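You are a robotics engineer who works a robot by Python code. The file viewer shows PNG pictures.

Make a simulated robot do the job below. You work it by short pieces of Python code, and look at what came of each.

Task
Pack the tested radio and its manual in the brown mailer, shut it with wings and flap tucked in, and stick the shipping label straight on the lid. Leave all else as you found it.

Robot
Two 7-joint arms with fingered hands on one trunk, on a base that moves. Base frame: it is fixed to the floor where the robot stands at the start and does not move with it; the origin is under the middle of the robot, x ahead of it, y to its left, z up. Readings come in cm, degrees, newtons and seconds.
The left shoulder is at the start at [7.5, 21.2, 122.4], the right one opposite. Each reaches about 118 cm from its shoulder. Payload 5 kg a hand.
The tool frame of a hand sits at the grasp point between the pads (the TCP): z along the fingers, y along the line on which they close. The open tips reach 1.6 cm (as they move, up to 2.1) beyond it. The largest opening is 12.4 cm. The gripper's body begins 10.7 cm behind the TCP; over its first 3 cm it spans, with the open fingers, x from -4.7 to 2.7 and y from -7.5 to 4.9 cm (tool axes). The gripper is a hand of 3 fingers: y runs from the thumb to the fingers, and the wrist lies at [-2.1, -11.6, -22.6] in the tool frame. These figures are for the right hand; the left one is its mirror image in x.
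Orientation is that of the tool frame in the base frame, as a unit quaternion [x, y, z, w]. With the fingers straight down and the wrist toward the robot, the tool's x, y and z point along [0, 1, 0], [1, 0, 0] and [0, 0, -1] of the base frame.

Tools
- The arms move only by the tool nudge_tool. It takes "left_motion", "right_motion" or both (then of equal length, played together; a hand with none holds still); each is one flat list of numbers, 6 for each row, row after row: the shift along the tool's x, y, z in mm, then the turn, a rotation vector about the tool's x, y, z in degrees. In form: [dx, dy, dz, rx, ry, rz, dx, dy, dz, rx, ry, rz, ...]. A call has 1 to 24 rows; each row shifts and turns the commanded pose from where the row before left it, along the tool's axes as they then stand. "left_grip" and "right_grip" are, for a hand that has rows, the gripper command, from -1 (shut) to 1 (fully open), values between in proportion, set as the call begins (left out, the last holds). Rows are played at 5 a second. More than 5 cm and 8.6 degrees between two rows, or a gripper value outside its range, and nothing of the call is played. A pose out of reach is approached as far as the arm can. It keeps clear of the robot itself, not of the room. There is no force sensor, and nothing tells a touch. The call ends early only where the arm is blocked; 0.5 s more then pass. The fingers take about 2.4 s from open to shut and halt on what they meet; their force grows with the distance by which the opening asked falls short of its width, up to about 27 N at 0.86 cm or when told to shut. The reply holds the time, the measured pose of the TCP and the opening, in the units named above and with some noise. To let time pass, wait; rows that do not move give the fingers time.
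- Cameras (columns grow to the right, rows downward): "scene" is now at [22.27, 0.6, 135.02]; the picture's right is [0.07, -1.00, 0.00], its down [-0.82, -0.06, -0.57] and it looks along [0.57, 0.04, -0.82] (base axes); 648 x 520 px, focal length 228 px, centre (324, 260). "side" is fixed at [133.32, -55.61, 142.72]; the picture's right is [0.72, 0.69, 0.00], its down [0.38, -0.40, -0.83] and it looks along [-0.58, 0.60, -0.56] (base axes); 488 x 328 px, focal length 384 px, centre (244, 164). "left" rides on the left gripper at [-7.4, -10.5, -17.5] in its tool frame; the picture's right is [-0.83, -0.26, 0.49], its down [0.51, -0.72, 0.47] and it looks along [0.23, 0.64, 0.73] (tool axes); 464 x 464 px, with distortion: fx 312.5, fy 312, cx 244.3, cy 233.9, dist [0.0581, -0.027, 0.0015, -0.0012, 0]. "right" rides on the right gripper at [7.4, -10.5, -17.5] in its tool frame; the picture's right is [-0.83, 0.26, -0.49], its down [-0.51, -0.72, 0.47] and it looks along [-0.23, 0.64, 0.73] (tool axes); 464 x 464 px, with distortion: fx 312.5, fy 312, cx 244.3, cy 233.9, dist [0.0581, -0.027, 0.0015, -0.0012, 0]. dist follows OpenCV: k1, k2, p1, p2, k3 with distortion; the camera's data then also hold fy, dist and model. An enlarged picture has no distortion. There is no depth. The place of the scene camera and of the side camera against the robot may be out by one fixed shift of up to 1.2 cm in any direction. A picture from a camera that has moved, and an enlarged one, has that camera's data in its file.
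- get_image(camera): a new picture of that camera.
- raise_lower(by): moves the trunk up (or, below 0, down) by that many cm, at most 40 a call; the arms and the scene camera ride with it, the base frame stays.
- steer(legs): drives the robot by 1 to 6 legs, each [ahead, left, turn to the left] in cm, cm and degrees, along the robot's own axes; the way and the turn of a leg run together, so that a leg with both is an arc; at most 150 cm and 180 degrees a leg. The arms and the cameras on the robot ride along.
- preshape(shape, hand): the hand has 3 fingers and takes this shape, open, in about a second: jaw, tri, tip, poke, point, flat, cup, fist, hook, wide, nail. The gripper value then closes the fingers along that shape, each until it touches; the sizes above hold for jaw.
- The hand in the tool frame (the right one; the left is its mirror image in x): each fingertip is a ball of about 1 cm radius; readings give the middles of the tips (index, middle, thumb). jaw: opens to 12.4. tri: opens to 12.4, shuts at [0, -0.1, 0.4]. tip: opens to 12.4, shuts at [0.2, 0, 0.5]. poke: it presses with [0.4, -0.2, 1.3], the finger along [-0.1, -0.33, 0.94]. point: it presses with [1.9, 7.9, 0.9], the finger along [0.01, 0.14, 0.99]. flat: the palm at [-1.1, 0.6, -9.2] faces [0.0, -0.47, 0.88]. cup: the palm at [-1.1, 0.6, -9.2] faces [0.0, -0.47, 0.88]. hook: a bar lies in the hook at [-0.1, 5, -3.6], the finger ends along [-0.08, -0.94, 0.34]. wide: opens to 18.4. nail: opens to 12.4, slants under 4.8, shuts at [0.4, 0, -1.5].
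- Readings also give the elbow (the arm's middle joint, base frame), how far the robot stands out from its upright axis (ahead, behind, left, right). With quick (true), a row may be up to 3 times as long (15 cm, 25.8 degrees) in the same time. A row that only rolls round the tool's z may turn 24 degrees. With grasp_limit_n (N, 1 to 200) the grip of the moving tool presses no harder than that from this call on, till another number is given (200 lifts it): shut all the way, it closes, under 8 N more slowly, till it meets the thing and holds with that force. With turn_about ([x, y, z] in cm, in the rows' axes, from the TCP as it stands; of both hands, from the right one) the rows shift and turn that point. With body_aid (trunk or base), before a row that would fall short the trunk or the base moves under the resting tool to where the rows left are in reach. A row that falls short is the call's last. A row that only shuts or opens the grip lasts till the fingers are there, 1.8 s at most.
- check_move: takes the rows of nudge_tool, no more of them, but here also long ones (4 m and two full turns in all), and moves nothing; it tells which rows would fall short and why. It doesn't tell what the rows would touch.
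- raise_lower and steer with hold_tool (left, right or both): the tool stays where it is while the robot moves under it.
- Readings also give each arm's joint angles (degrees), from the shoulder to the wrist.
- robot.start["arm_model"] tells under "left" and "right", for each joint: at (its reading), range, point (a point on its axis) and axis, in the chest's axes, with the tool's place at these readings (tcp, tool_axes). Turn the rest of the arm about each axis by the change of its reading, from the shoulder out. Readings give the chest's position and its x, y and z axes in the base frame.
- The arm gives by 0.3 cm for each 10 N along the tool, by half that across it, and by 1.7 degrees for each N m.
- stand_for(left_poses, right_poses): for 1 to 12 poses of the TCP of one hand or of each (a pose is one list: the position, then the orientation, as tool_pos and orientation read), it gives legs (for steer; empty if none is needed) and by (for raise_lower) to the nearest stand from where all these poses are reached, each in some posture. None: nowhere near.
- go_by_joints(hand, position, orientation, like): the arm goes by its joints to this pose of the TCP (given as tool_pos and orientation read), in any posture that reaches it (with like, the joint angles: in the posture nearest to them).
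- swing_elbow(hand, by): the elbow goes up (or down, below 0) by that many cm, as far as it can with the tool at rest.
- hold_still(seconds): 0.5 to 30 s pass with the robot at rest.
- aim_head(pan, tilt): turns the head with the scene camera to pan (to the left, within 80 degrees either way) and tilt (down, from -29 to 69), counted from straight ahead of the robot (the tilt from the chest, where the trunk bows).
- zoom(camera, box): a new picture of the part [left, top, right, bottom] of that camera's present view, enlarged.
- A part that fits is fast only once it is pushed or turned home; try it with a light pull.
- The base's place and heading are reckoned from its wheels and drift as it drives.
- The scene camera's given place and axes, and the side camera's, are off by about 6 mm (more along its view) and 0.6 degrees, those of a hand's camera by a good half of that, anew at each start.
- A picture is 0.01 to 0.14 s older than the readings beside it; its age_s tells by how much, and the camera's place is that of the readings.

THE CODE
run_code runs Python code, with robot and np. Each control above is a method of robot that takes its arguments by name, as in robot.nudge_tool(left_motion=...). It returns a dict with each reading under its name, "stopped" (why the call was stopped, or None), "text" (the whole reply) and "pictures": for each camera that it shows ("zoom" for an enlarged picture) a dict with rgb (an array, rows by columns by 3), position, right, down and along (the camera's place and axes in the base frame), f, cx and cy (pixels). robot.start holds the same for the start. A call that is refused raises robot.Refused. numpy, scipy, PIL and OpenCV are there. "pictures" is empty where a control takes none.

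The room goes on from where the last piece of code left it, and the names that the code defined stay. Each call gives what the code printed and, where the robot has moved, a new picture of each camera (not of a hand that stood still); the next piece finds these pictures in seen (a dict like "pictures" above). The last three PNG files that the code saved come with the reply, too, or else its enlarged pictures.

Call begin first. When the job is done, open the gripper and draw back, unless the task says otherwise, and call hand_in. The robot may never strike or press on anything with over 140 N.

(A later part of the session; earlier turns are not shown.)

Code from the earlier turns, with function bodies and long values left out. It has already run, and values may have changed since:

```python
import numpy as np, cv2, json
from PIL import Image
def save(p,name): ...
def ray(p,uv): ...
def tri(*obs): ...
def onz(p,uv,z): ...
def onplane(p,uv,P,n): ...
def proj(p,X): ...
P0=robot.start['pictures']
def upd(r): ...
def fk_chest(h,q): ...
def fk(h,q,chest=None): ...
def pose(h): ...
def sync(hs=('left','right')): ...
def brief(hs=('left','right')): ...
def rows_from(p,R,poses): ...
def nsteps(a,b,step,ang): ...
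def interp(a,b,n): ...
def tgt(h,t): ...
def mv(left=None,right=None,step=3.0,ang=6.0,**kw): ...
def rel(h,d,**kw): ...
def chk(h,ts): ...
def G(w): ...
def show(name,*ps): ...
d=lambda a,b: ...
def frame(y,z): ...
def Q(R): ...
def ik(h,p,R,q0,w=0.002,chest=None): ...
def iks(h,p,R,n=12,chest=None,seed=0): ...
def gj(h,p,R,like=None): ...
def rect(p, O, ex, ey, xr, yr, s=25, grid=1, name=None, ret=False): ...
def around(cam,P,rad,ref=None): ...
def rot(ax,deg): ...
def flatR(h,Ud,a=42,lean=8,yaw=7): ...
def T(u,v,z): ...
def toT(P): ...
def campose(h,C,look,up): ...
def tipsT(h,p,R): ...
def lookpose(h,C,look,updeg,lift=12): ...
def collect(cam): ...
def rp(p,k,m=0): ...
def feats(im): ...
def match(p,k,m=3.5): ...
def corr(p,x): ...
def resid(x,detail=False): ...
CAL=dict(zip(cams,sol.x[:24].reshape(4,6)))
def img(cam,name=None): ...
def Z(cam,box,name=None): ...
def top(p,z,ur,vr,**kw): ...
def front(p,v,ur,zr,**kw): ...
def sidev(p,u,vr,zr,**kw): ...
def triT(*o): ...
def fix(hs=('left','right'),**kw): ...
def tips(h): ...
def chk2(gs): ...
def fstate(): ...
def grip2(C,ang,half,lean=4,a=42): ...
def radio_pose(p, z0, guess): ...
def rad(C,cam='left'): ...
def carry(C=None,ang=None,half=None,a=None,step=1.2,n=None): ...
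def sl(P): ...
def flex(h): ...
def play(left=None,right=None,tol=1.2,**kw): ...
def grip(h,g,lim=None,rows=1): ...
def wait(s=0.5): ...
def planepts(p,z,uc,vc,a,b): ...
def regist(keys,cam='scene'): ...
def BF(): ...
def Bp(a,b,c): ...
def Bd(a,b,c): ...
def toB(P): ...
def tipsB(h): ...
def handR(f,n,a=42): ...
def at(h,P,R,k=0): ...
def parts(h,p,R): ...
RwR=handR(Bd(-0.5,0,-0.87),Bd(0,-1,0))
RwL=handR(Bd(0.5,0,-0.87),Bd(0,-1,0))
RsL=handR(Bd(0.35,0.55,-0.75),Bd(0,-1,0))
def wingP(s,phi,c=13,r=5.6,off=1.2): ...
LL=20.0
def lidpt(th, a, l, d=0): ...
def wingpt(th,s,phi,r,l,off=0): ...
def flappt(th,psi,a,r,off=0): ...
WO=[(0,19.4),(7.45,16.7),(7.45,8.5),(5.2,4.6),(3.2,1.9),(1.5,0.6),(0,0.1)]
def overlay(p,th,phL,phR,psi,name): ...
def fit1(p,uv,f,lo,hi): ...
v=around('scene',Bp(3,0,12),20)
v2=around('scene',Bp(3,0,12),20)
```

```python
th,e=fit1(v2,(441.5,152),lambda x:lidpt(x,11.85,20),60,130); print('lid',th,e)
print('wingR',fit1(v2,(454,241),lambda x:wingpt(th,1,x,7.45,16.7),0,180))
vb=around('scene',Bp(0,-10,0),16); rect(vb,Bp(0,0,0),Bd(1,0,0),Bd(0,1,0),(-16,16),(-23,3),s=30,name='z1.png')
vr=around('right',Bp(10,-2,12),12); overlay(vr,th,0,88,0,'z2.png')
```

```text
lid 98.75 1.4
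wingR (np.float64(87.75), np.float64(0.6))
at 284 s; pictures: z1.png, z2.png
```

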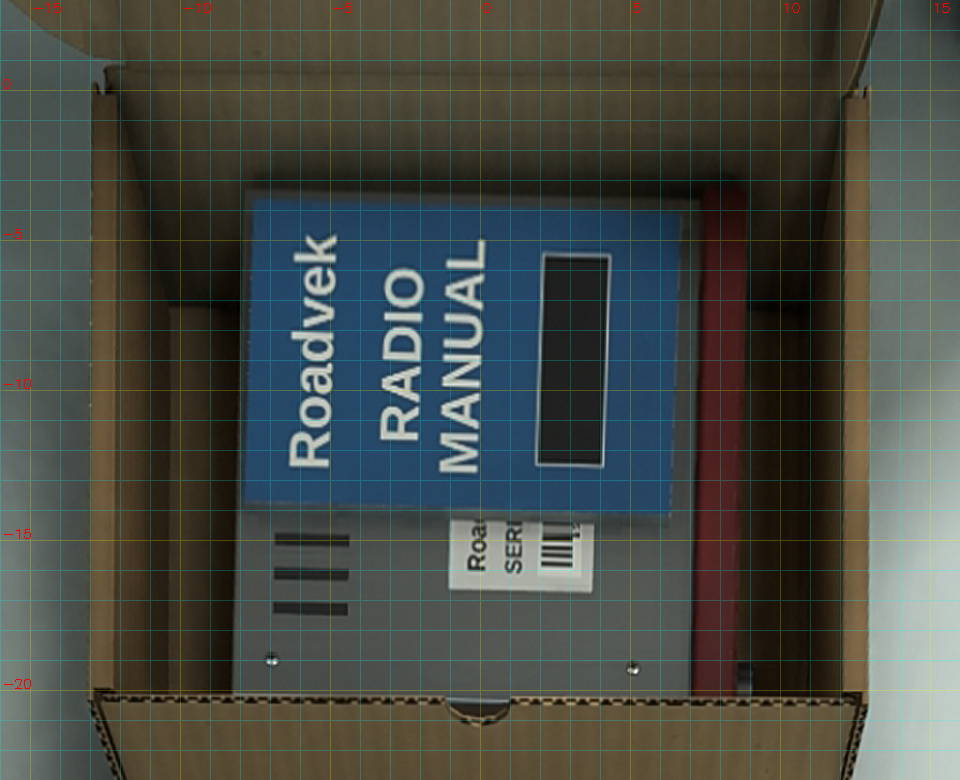

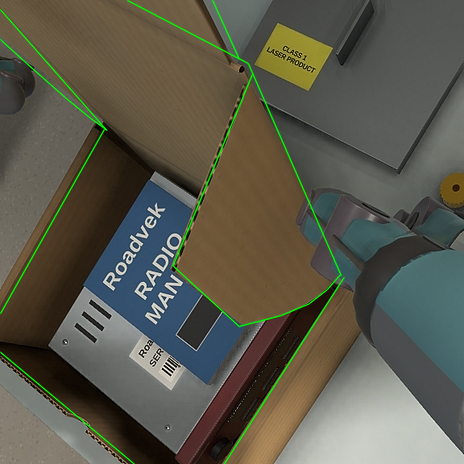

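```python
HB=[0.6]
def lidpt(th,a,l,d=0):
    t=np.radians(th); e=np.array([0,-np.cos(t),np.sin(t)]); ni=np.array([0,-np.sin(t),-np.cos(t)])
    return Bp(*(np.array([a,HB[0],0])+l*e+d*ni))
th,e=fit1(v2,(441.5,152),lambda x:lidpt(x,11.85,20),60,130); print('lid',th,e)
RsR=handR(Bd(-0.2,0.7,-0.68),Bd(0,-1,-0.5))
print(parts('right',*at('right',lidpt(th,2,15,1.3),RsR,1)))
sync()
mv(left=at('left',Bp(-10,-12,17),RsL,1),right=at('right',Bp(22,-14,17),RwR),show=False)
mv(left=at('left',Bp(-25,-8,15),RwL),right=at('right',Bp(3,-13,18),RsR,1))
mv(left=at('left',Bp(-23.5,5.5,13.3),RwL),right=at('right',lidpt(th,2,15,5),RsR,1),show=False); fix(show=False)
mv(left=at('left',wingpt(th,-1,0,5.6,13,2.6),RwL),right=at('right',lidpt(th,2,15,1.6),RsR,1),step=1,show=False); wait(); print(tipsB('left'),tipsB('right'))
save(around('scene',Bp(-3,0,12),20),'z1.png')
```

```text
lid 96.75 1.7
{'index': [-0.8, -0.4, 16.2], 'middle': [2.0, 1.1, 15.0], 'thumb': [-3.1, -5.5, 19.8], 'wrist': [8.9, -22.3, 35.6]}
left pos [ 29.08  -9.78 108.72] err [ 0.   -0.11  0.37] [0.1 0.2 0.1] w 0.0 q [68.9, 60.0, -59.3, 88.0, 107.1, -91.7, 23.4] elb [-4.09, -37.93, 125.98]
right pos [ 59.76 -22.56 104.2 ] err [-0.12 -0.31 -0.43] [ 0.1  0.4 -0.3] w 11.9 q [66.0, 41.4, -72.3, 133.5, 36.6, -85.6, 81.0] elb [107.09, -46.57, 117.87]
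 t 289.7 stopped None chest [52.26, -73.3, 137.64]
[[-17.49   4.7   12.51]
 [-19.53   5.04   9.85]
 [-17.11   3.46  19.11]] [[-1.04 -0.71 16.59]
 [ 1.77  0.83 15.22]
 [-3.34 -5.83 20.11]]
at 296 s; pictures: scene, right, left, side, z1.png
```

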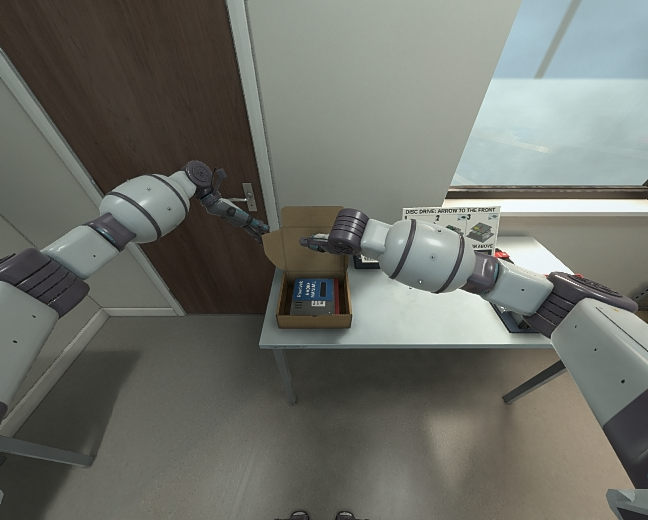

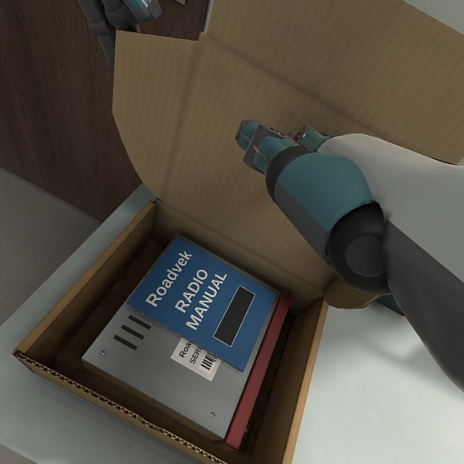

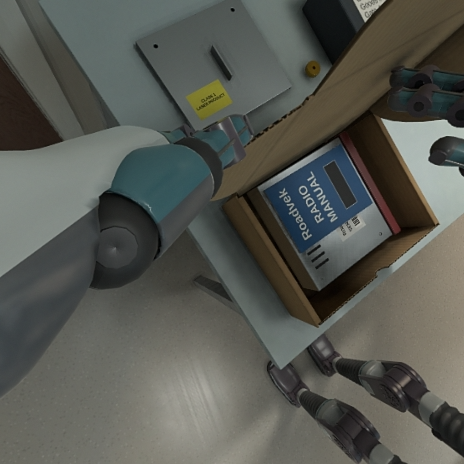

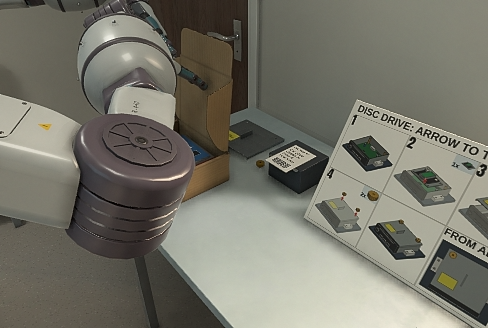

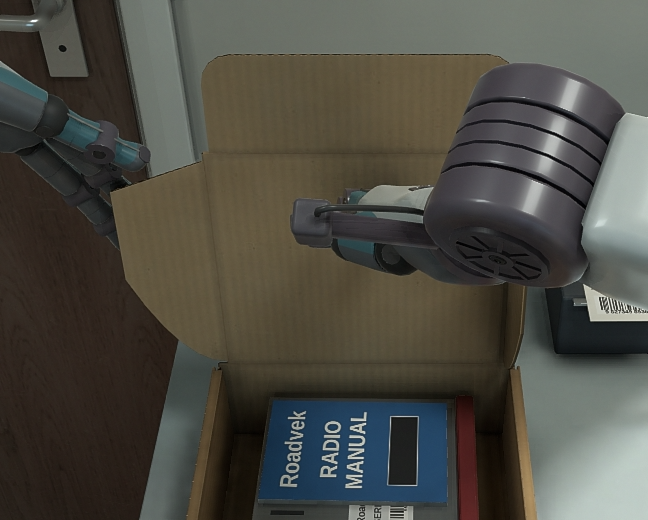

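```python
play(left=[at('left',wingpt(95,-1,p,5.6,13.3,1.25),RwL) for p in np.arange(-8,81,5)],show=False); wait(); flex('left')
mv(right=at('right',Bp(3,-13,18),RsR,1),show=False)
mv(right=at('right',Bp(22,-14,17),RwR),show=False)
v=around('scene',Bp(0,0,12),20); overlay(v,95,78,88,0,'z1.png')
```

```text
left tips [[3.99, 20.96, 102.31], [2.0, 21.3, 99.49], [4.43, 19.84, 108.77]] tcp err [ 0.03 -0.29  0.3 ] rot [-0.2  0.   0.6] w 11.91
at 305 s; pictures: scene, right, left, side, z1.png
```

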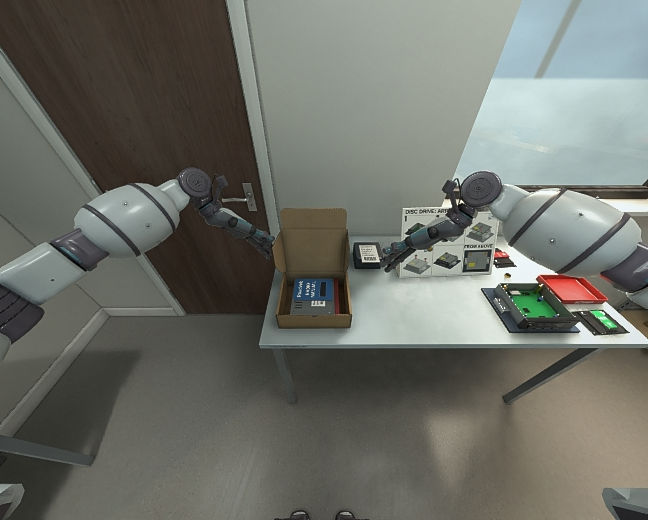

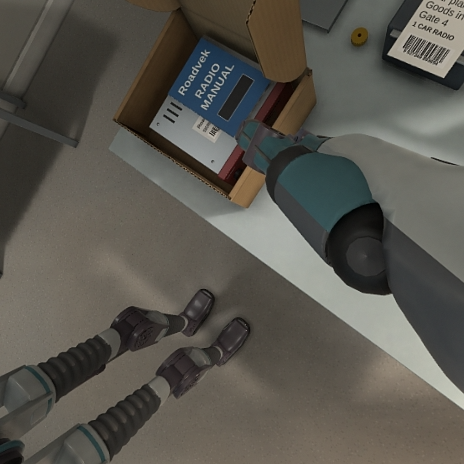

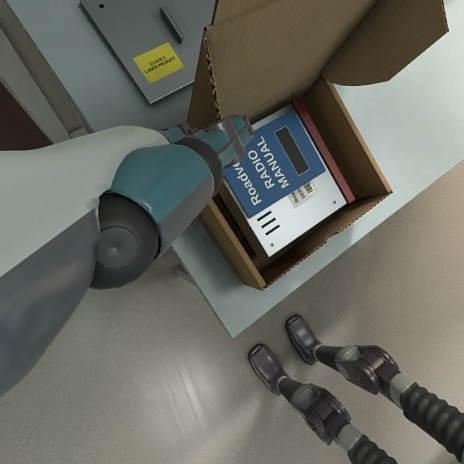

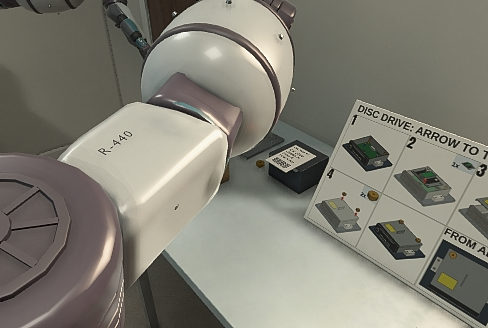

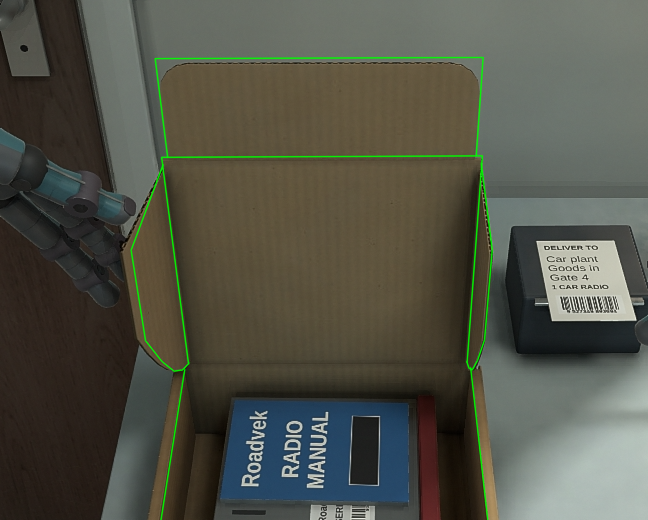

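```python
fB=Bd(-0.6,-0.1,-0.8)
for sgn in(1,-1):
    Rr=rot(fB,sgn*28)@handR(fB,Bd(0,-1,0)); print(sgn,parts('right',*at('right',lidpt(95,7,13,-1.6),Rr,1)))
pl=around('scene',T(68,35,95),25); save(pl,'z1.png')
print('placard top-left',triT((corr(P0['scene'],CAL['scene']),(309,56)),(corr(P0['side'],CAL['side']),(357,99))))
```

```text
1 {'index': [5.4, 4.5, 15.5], 'middle': [7.0, 3.3, 12.8], 'thumb': [5.7, 5.7, 22.0], 'wrist': [26.0, 4.9, 38.3]}
-1 {'index': [5.8, 1.6, 15.5], 'middle': [7.0, 3.3, 12.8], 'thumb': [7.3, -0.5, 21.6], 'wrist': [27.1, 5.5, 37.4]}
placard top-left (array([ 60.  ,  37.42, 112.73]), np.float64(2.39))
at 305 s; pictures: z1.png
```

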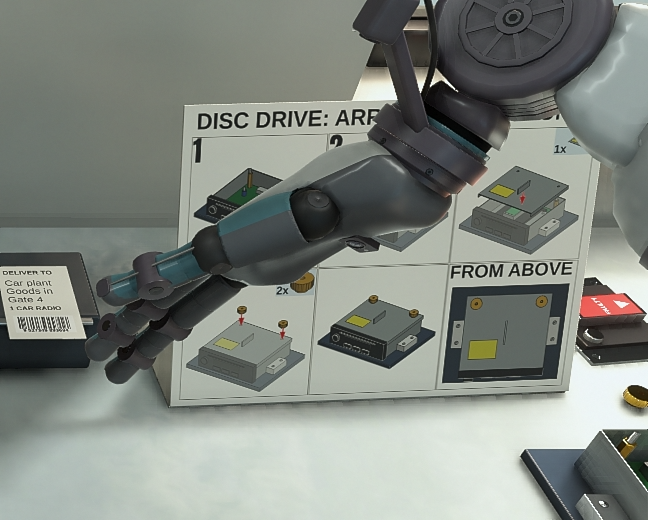

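```python
RbR=rot(fB,28)@handR(fB,Bd(0,-1,0))
mv(right=at('right',Bp(19,-6,14),RbR,1),show=False); mv(right=at('right',Bp(17,6,13.5),RbR,1),show=False); mv(right=at('right',Bp(7,5.5,13),RbR,1),step=2,show=False); fix('right',show=False)
mv(right=at('right',lidpt(95,7,13,-1.5),RbR,1),step=0.7,show=False); wait(); print(tipsB('right'))
play(left=[at('left',wingpt(95.5,-1,p,5.6,13.3,1.15),RwL) for p in np.arange(85,141,5)],show=False); wait(1); flex('left'); print(tipsB('left'))
v=around('scene',Bp(0,0,12),20); overlay(v,95,138,88,0,'z1.png')
play(left=[at('left',wingpt(95.5,-1,p,5.6,13.3,1.2+(140-p)*0.02),RwL) for p in np.arange(135,45,-7)],show=False); wait(1)
v=around('scene',Bp(0,0,12),20); overlay(v,95,100,88,0,'z2.png')
```

```text
[[ 5.56  4.41 15.17]
 [ 7.17  3.16 12.37]
 [ 5.87  5.6  21.74]]
left tips [[10.28, 21.37, 101.91], [8.21, 21.93, 99.19], [10.6, 20.49, 108.48]] tcp err [ 0.08 -0.51  0.09] rot [-0.5 -0.1 -0.1] w 0.0
[[ -8.13  -3.34  13.61]
 [-10.19  -2.74  10.89]
 [ -7.82  -4.23  20.18]]
at 321 s; pictures: scene, right, left, side, z1.png, z2.png
```

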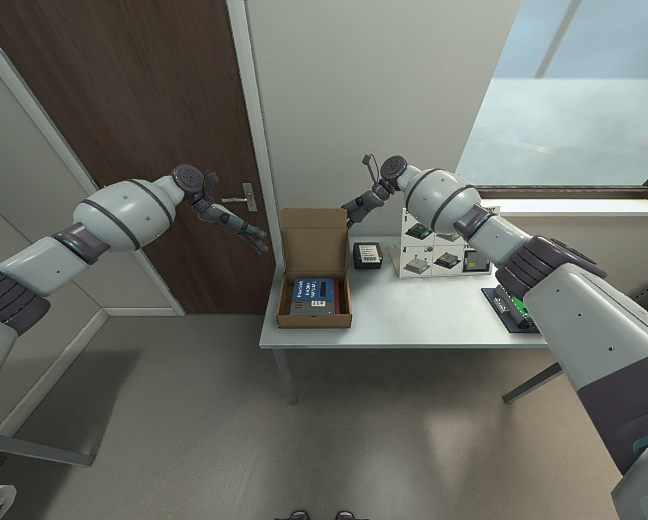

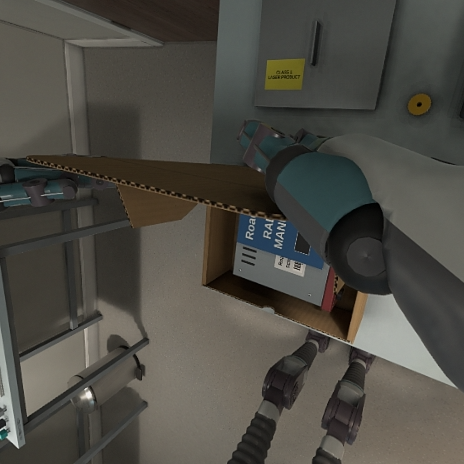

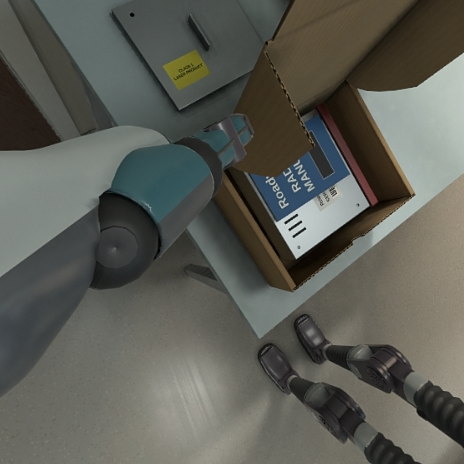

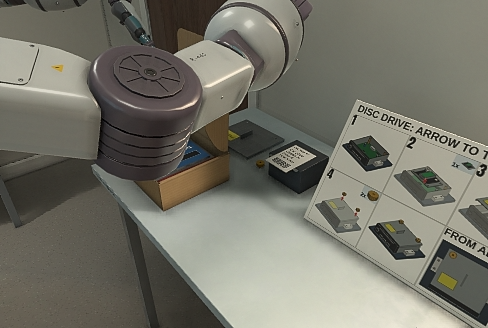

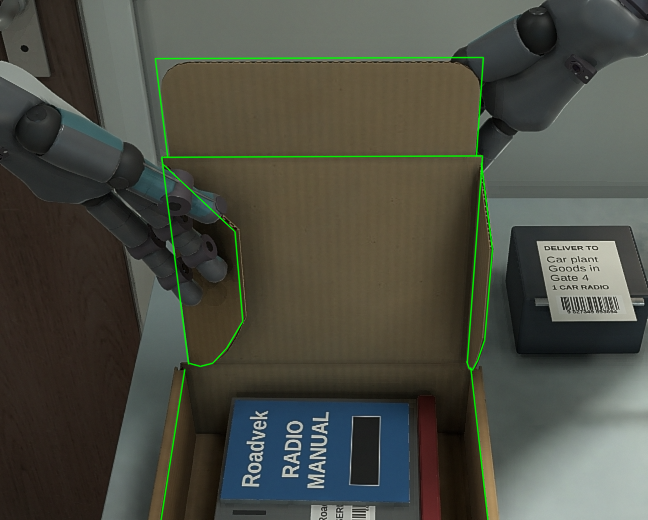

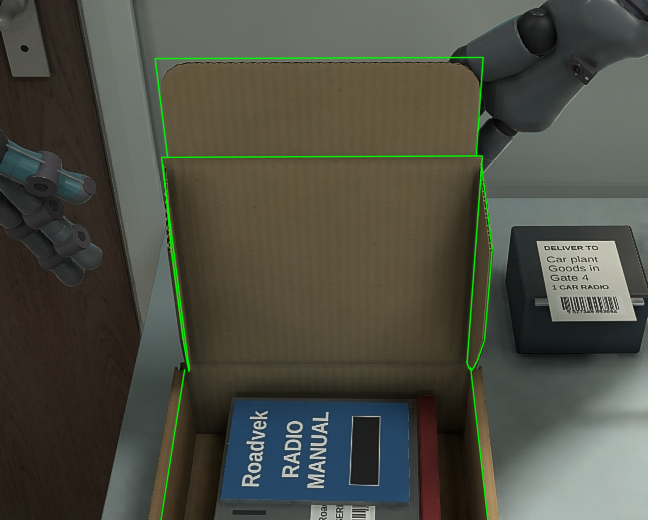

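```python
RhL=handR(Bd(0.3,0.85,-0.42),Bd(0,-0.4,-1))
t=at('left',lidpt(95,-2,10,1.4),RhL,1); print(parts('left',*t))
ts=[at('left',Bp(-20,-14,14),RwL),at('left',Bp(-5,-16,12),RhL,1),at('left',lidpt(95,-2,10,4),RhL,1),t]
chk('left',ts)
sync('left')
mv(left=ts[0],show=False); mv(left=ts[1]); mv(left=ts[2],show=False); fix('left',show=False); mv(left=t,step=0.8,show=False)
mv(right=at('right',lidpt(95,6,14,-3.2),RbR,1),step=1,show=False); mv(right=at('right',flappt(95,0,3,5.5,3),RbR,1),step=2,show=False); fix('right',show=False); wait()
print(tipsB('left'),tipsB('right'))
v=around('scene',Bp(0,0,15),20); save(v,'z1.png')
```

```text
{'index': [0.6, -2.2, 10.6], 'middle': [-2.0, 0.1, 10.1], 'thumb': [2.3, -8.3, 12.3], 'wrist': [-12.2, -27.7, 22.1]}
every row is in reach
left fingertips at the last pose, as now bent (base frame): [[61.4, 1.5, 98.6], [59.2, 4.1, 98.5], [62.2, -4.8, 100.7]]
left pos [ 50.68 -22.98  94.36] err [-0.31 -0.21 -0.04] [ 0.   0.2 -0.1] w 0.0 q [38.7, 57.1, -66.8, 137.0, 1.8, -61.4, 72.2] elb [-3.91, -46.71, 113.49]
 t 326.3 stopped None chest [52.14, -73.31, 137.65]
[[ 0.71 -2.54 10.14]
 [-1.89 -0.18 10.13]
 [ 2.34 -8.61 12.38]] [[ 1.41  7.13 28.05]
 [ 3.02  5.89 25.25]
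 [ 1.63  8.28 34.44]]
at 335 s; pictures: scene, right, left, side, z1.png
```

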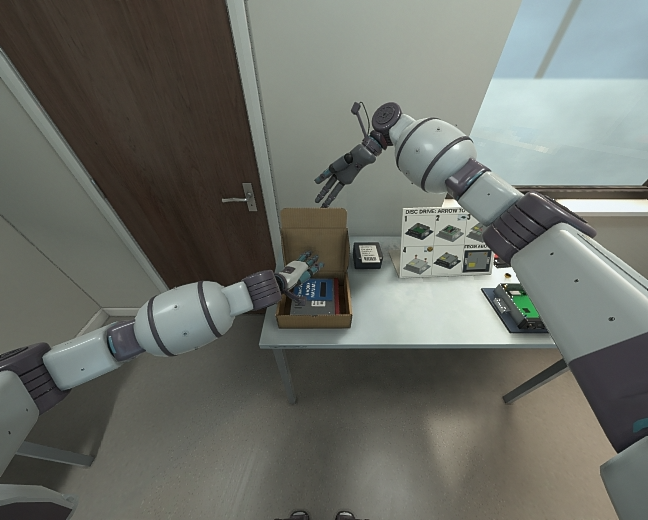

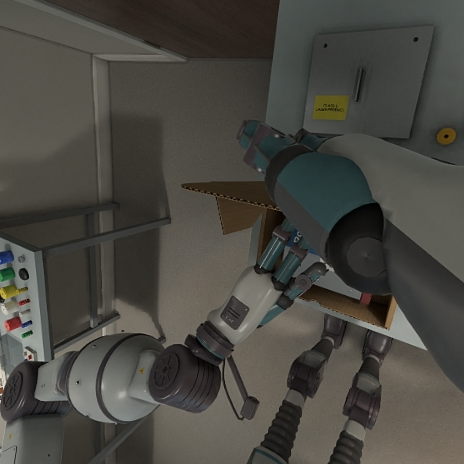

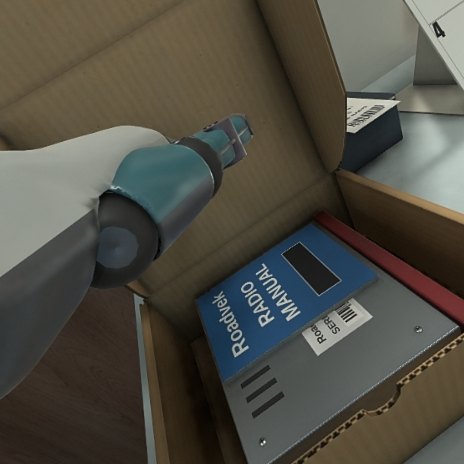

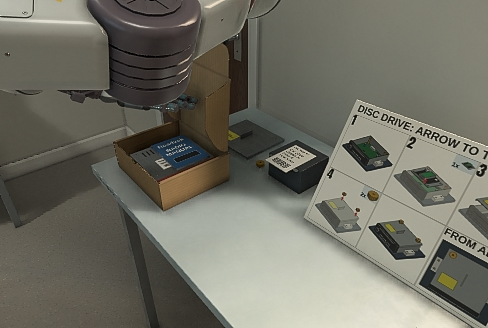

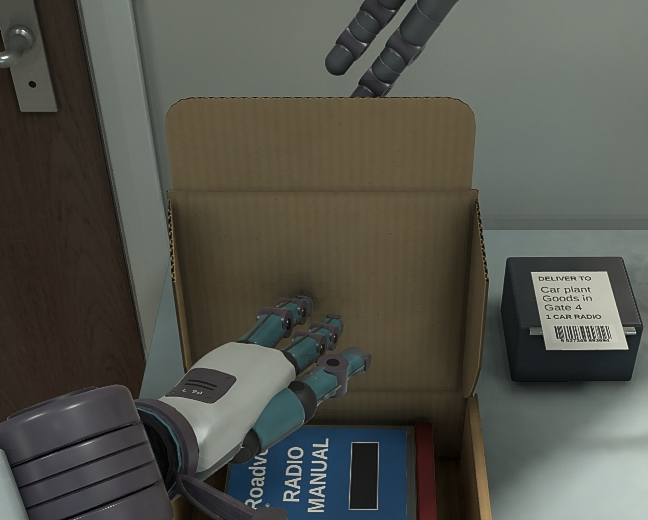

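```python
mv(left=at('left',lidpt(95,-2,16.3,1.25),RhL,1),step=1.5,show=False); wait()
play(right=[at('right',flappt(94,p,3,5.8,1.2),RbR,1) for p in np.arange(-12,66,5)],show=False); wait(); print(tipsB('left'),tipsB('right'))
v=around('scene',Bp(0,0,15),20); overlay(v,94,97,88,63,'z1.png')
```

```text
[[ 0.84 -2.22 16.13]
 [-1.76  0.4  16.58]
 [ 2.48 -8.04 18.62]] [[ 1.61 -0.58 26.95]
 [ 3.08 -1.97 24.3 ]
 [ 1.82  0.41 33.37]]
at 341 s; pictures: scene, right, left, side, z1.png
```

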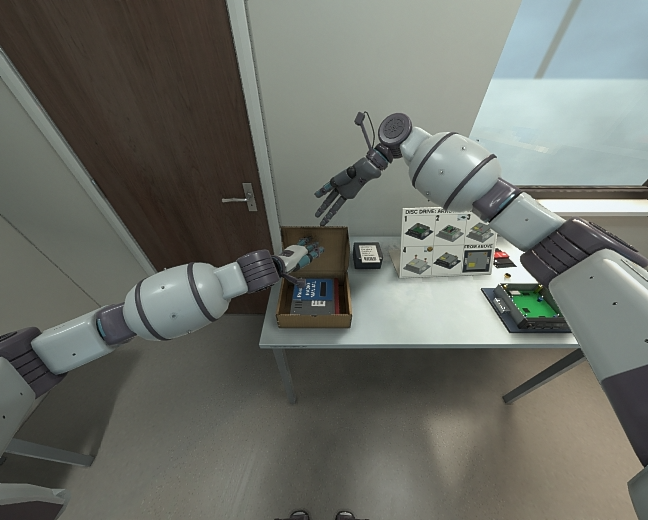

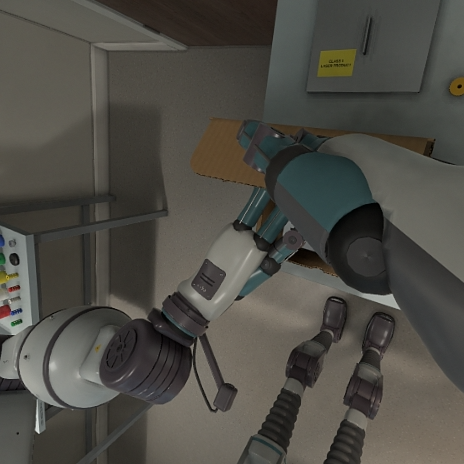

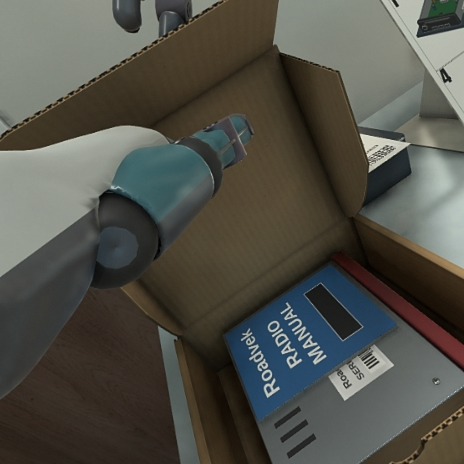

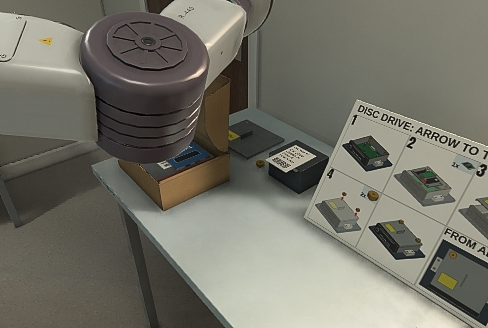

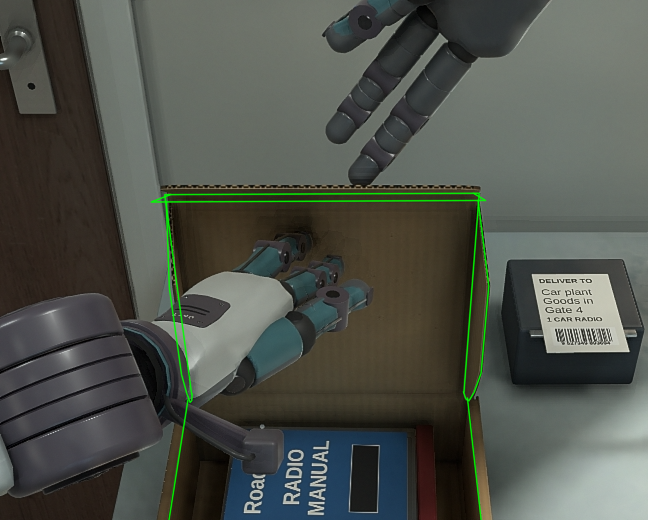

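```python
play(left=[at('left',lidpt(94,-2,l,1.15),RhL,1) for l in np.arange(15.5,10.9,-0.75)],show=False)
play(right=[at('right',flappt(93,p,3,5.8,1.15),RbR,1) for p in np.arange(68,109,4)],show=False); wait(); print(tipsB('left'),tipsB('right'))
v=around('scene',Bp(0,0,15),20); overlay(v,93,97,88,108,'z1.png')
vl=img('left'); overlay(vl,93,97,88,108,'z2.png')
vs=around('side',Bp(8,-3,12),16); overlay(vs,93,97,88,108,'z3.png')
```

```text
[[ 0.7  -2.32 11.2 ]
 [-1.88  0.23 11.49]
 [ 2.36 -8.39 13.39]] [[ 1.45 -2.8  22.67]
 [ 3.01 -4.06 19.8 ]
 [ 1.67 -1.7  29.07]]
at 346 s; pictures: scene, right, left, side, z1.png, z2.png, z3.png
```

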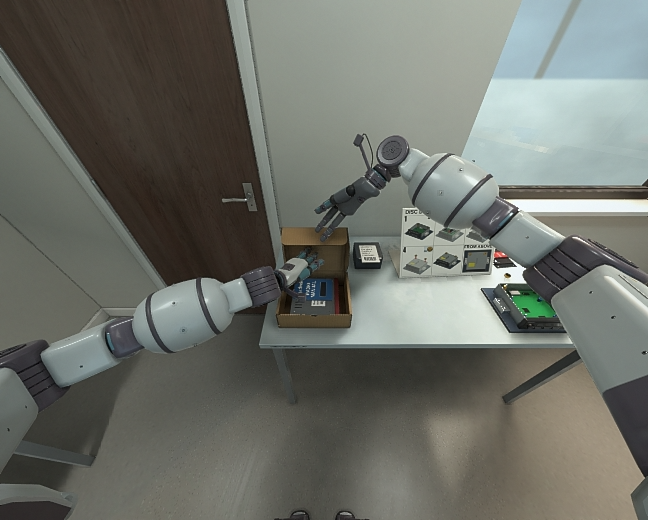

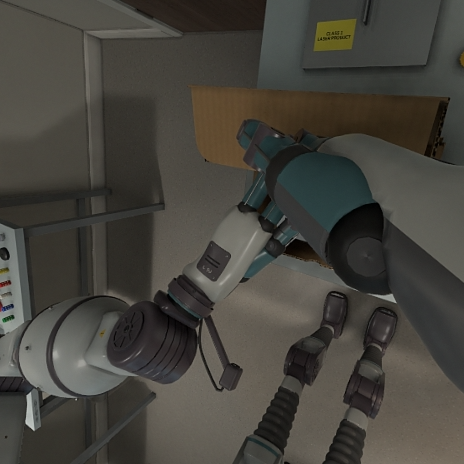

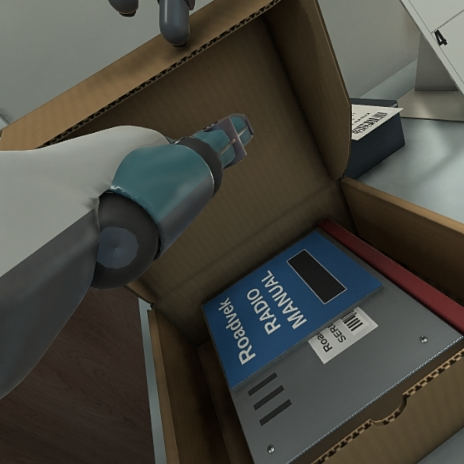

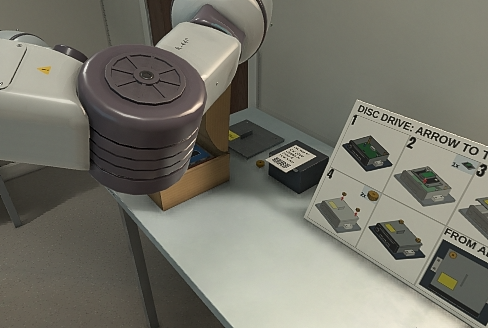

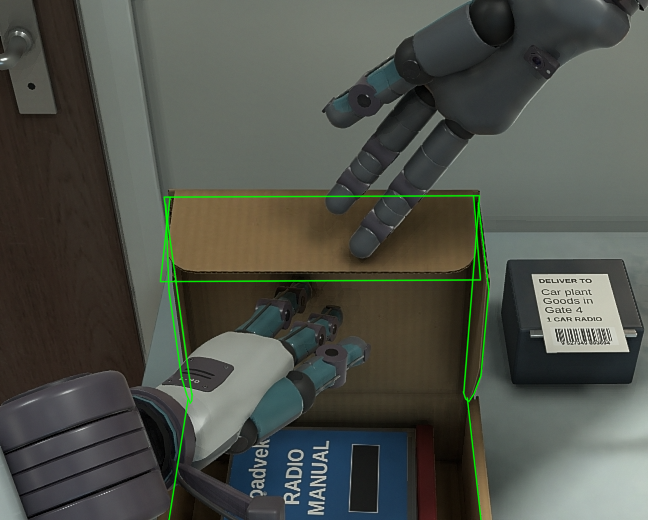

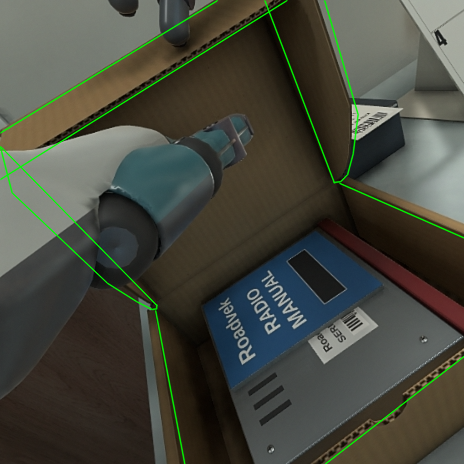

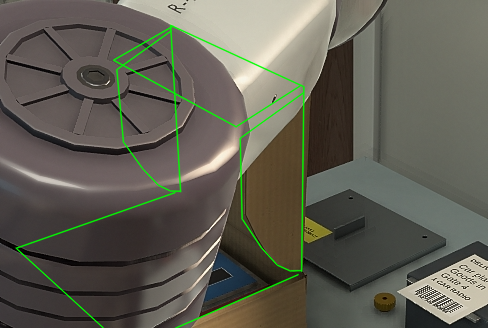

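```python
play(right=[at('right',flappt(93.5,p,3,5.8,1.15),RbR,1) for p in (110,112,114)],show=False); wait(1)
mv(left=at('left',Bp(-6,-17,13),RhL,1),step=2,show=False)
v=around('scene',Bp(0,0,15),20); overlay(v,94,97,88,112,'z1.png')
play(right=[at('right',flappt(94,p,3,5.8,1.2+(114-p)*0.03),RbR,1) for p in np.arange(110,40,-6)],show=False); wait(1)
mv(left=at('left',Bp(-22,-14,16),RwL),show=False)
v=around('scene',Bp(0,0,15),20); overlay(v,94,97,88,70,'z2.png')
vs=around('side',Bp(8,-3,12),16); overlay(vs,94,97,88,70,'z3.png')
```

```text
at 358 s; pictures: scene, right, left, side, z1.png, z2.png, z3.png
```

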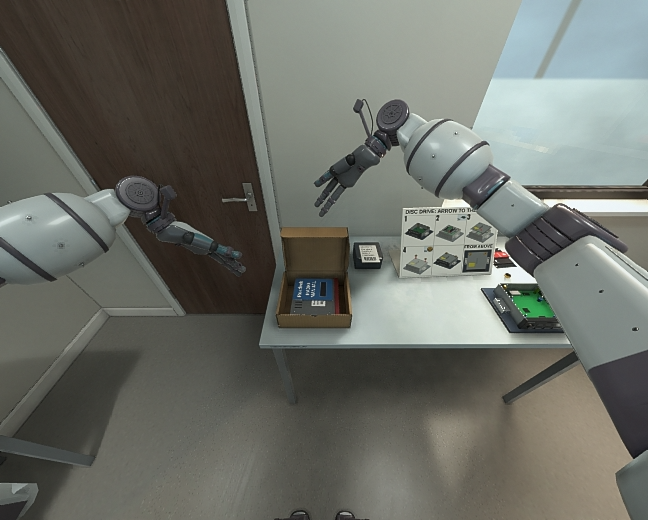

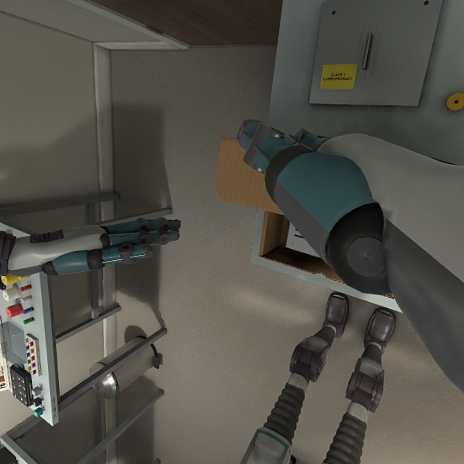

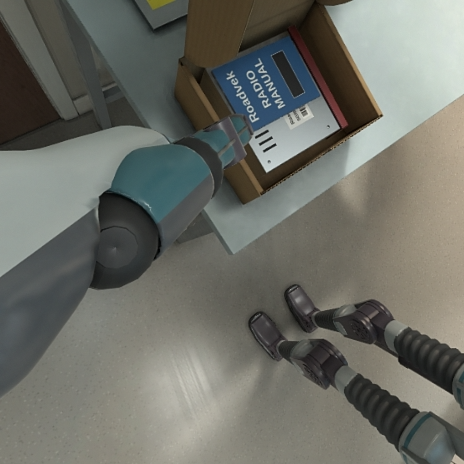

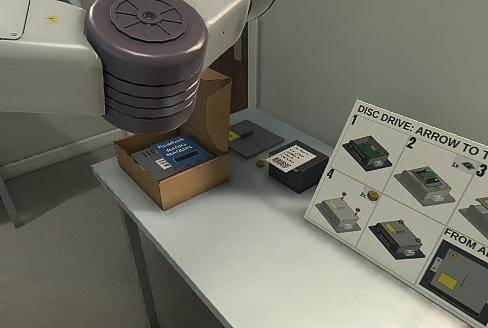

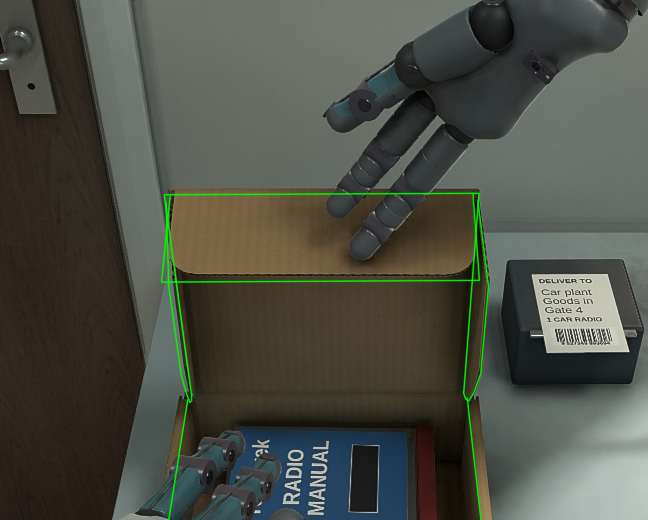

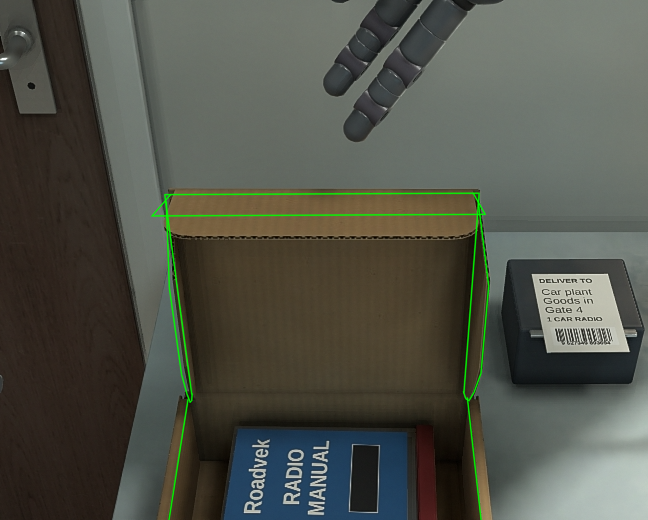

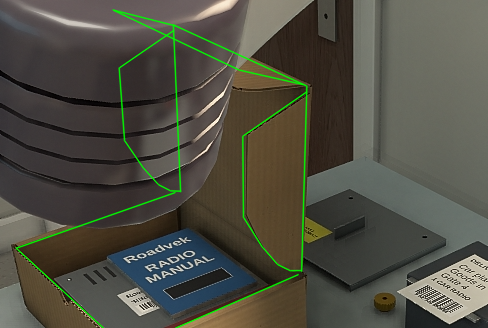

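```python
fBL=Bd(0.6,-0.1,-0.8); RbL=rot(fBL,-28)@handR(fBL,Bd(0,-1,0))
RgR=handR(Bd(-0.75,0,-0.66),Bd(0,-1,0))
print(parts('left',*at('left',lidpt(95,-3,16,-1.4),RbL,1))); print(parts('right',*at('right',wingpt(95,1,95,5,13.5,1.15),RgR)))
chk('left',[at('left',Bp(-19,-6,17),RbL,1),at('left',Bp(-17,6.5,16),RbL,1),at('left',Bp(-3,5.8,16),RbL,1),at('left',lidpt(45,-3,16,-1.3),RbL,1),at('left',lidpt(0,-3,16,-1.3),RbL,1)])
sync()
mv(right=at('right',Bp(19,-3,25),RgR),show=False); mv(right=at('right',wingpt(95,1,95,5,13.5,4),RgR),show=False)
mv(left=at('left',Bp(-19,-6,17),RbL,1),show=False); mv(left=at('left',Bp(-17,6.5,16),RbL,1),show=False); mv(left=at('left',Bp(-3,5.8,16),RbL,1),step=2,show=False); fix(show=False)
mv(left=at('left',lidpt(95,-3,16,-1.6),RbL,1),right=at('right',wingpt(95,1,95,5,13.5,1.15),RgR),step=0.6,show=False); wait(); print(tipsB('left'),tipsB('right'))
v=around('scene',Bp(0,-5,10),20); overlay(v,95,97,95,84,'z1.png')
```

```text
{'index': [-1.4, 4.6, 18.6], 'middle': [-3.0, 3.4, 15.8], 'thumb': [-1.7, 5.8, 25.1], 'wrist': [-22.0, 4.9, 41.5]}
{'index': [12.5, -3.3, 13.9], 'middle': [13.6, -2.9, 10.7], 'thumb': [14.4, -4.5, 20.2], 'wrist': [37.9, -4.4, 31.3]}
every row is in reach
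left fingertips at the last pose, as now bent (base frame): [[58.0, -10.4, 92.5], [56.1, -10.8, 89.6], [57.7, -8.7, 99.0]]
[[-0.95  4.02 18.84]
 [-2.81  3.58 15.9 ]
 [-1.58  6.01 25.16]] [[12.38 -3.64 13.87]
 [13.42 -3.74 10.71]
 [14.18 -4.64 20.16]]
at 371 s; pictures: scene, right, left, side, z1.png
```

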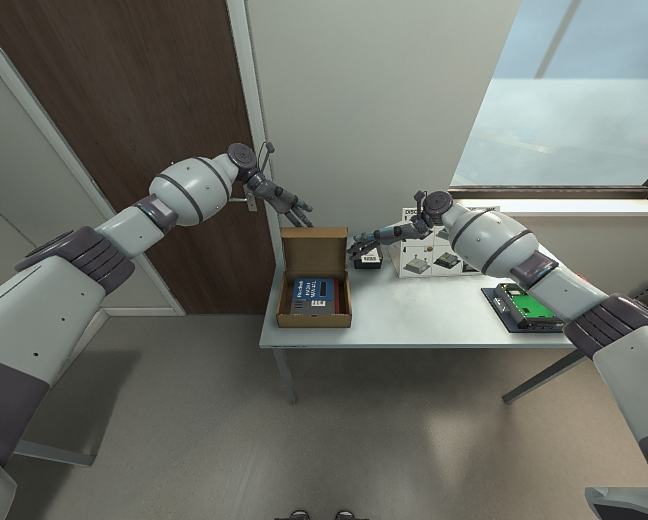

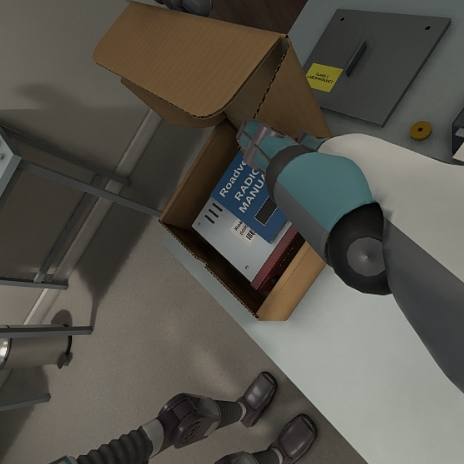

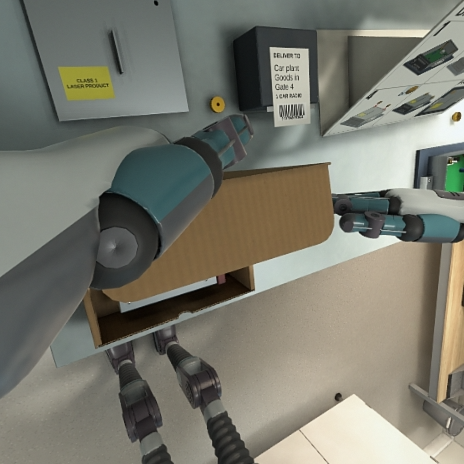

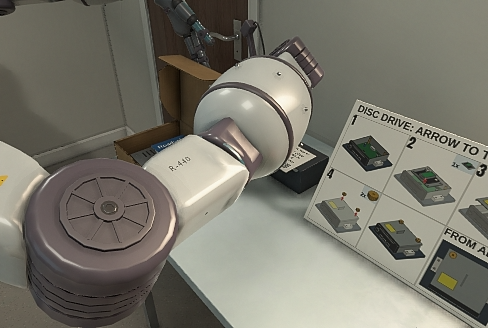

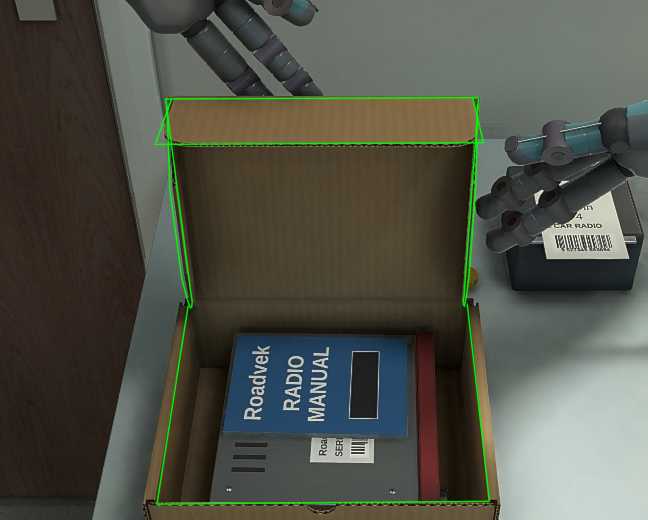

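```python
def lower(t0,t1,dt=3):
    ths=np.linspace(t0,t1,int(abs(t0-t1)/dt)+1)[1:]
    play(left=[at('left',lidpt(t,-3,16,-1.3),RbL,1) for t in ths],right=[at('right',wingpt(t,1,95,5,13.5,1.15),RgR) for t in ths],show=False); wait(); flex('left'); print(tipsB('left'),tipsB('right'))
lower(95,68)
v=around('scene',Bp(0,-8,6),17); overlay(v,68,97,95,84,'z1.png')
lower(68,52,2)
v=around('scene',Bp(0,-8,6),17); overlay(v,52,97,95,84,'z2.png')
save(around('right',Bp(12,-8,2),10),'z3.png')
```

```text
left tips [[17.34, 21.12, 106.86], [15.55, 20.73, 103.92], [16.71, 23.12, 113.2]] tcp err [-0.    0.05  0.19] rot [ 0.4 -0.4  0.2] w 0.0
[[-1.08 -3.71 18.56]
 [-2.88 -4.07 15.62]
 [-1.67 -1.7  24.9 ]] [[ 12.39  -9.32  10.44]
 [ 13.37  -9.47   7.24]
 [ 14.14 -10.36  16.69]]
left tips [[17.4, 17.19, 104.83], [15.65, 16.5, 101.96], [16.84, 18.87, 111.24]] tcp err [ 0.05 -0.16  0.14] rot [ 0.5 -0.3  0.1] w 0.0
[[-1.08 -7.65 16.53]
 [-2.84 -8.31 13.66]
 [-1.61 -5.95 22.94]] [[ 12.39 -11.97   7.43]
 [ 13.46 -12.07   4.31]
 [ 14.23 -12.96  13.76]]
at 376 s; pictures: scene, right, left, side, z1.png, z2.png, z3.png
```

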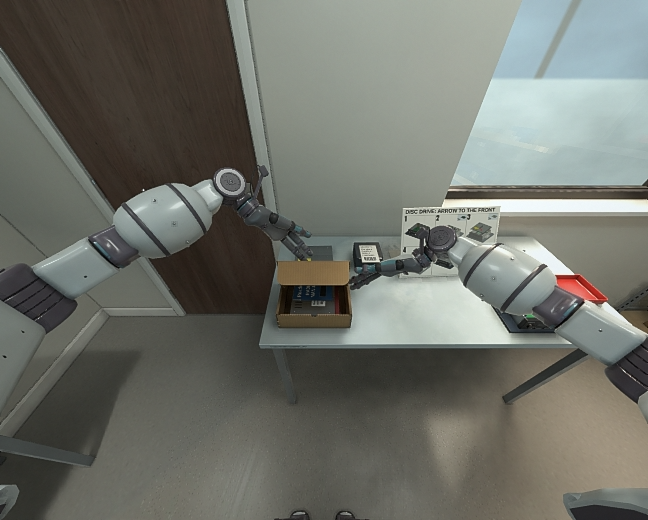

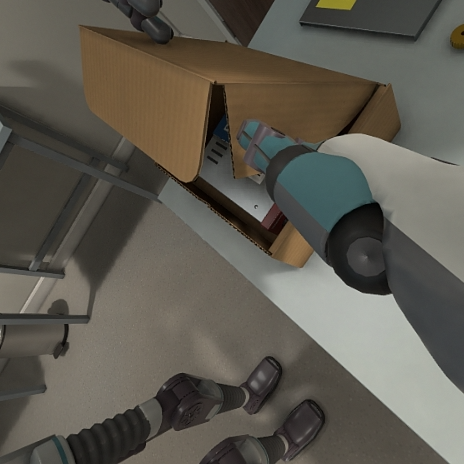

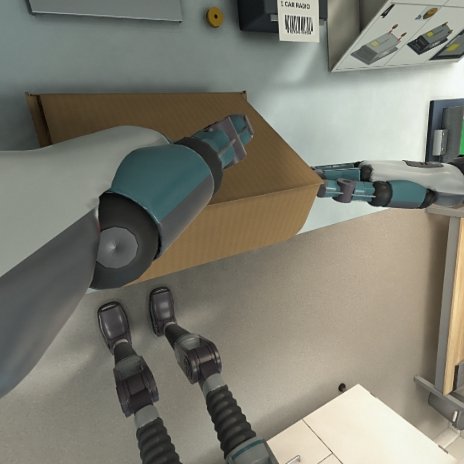

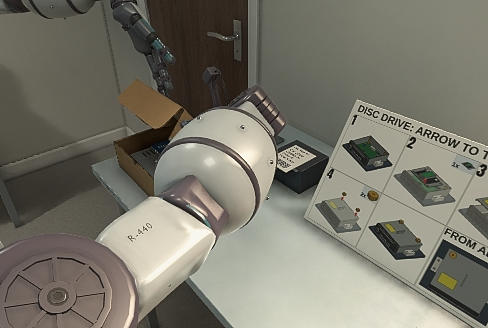

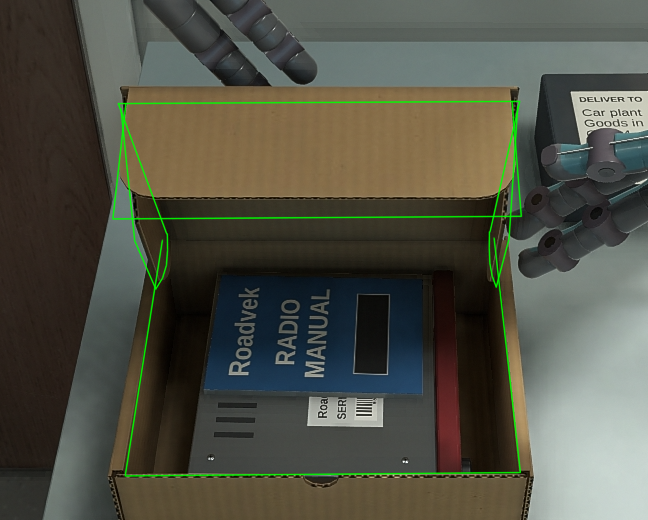

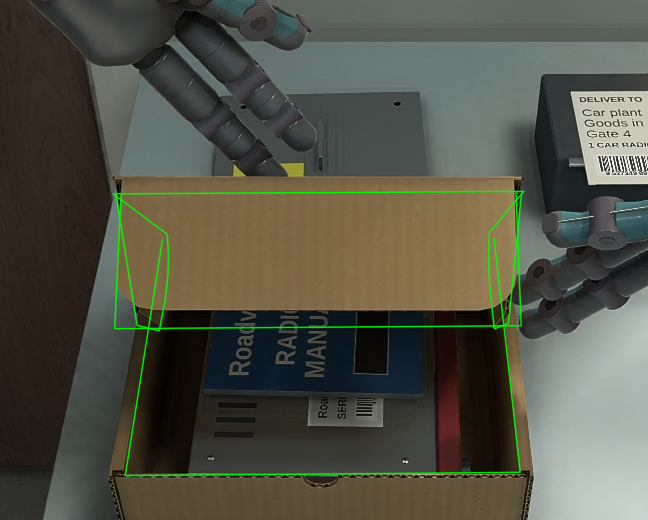

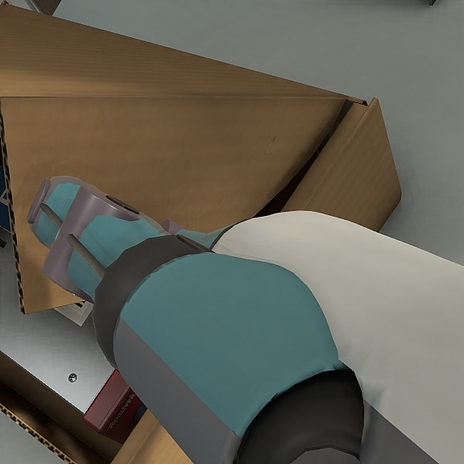

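```python
ths=np.linspace(52,38,8)[1:]
play(left=[at('left',lidpt(t,-3,16,-1.3),RbL,1) for t in ths],right=[at('right',wingpt(t,1,95,5-1.5*(52-t)/14,13.5+1.5*(52-t)/14,1.15),RgR) for t in ths],show=False); wait(); flex('left'); print(tipsB('left'),tipsB('right'))
rel('right',Bd(1,0,0)*5,step=1,show=False); mv(right=at('right',Bp(22,-22,8),RgR),show=False); wait()
s1=around('scene',Bp(0,-12,5),17); save(s1,'z1.png')
s2=around('right',Bp(6,-14,4),15); save(s2,'z2.png')
s3=around('side',Bp(0,-14,4),15); save(s3,'z3.png')
```

```text
left tips [[17.66, 14.05, 102.38], [15.76, 13.56, 99.31], [16.95, 16.0, 108.7]] tcp err [ 0.12 -0.05  0.17] rot [ 0.3 -0.3  0.2] w 0.0
[[ -0.88 -10.79  14.08]
 [ -2.79 -11.24  11.01]
 [ -1.56  -8.82  20.4 ]] [[ 12.63 -13.47   6.37]
 [ 13.61 -13.65   3.18]
 [ 14.36 -14.54  12.63]]
at 382 s; pictures: scene, right, left, side, z1.png, z2.png, z3.png
```

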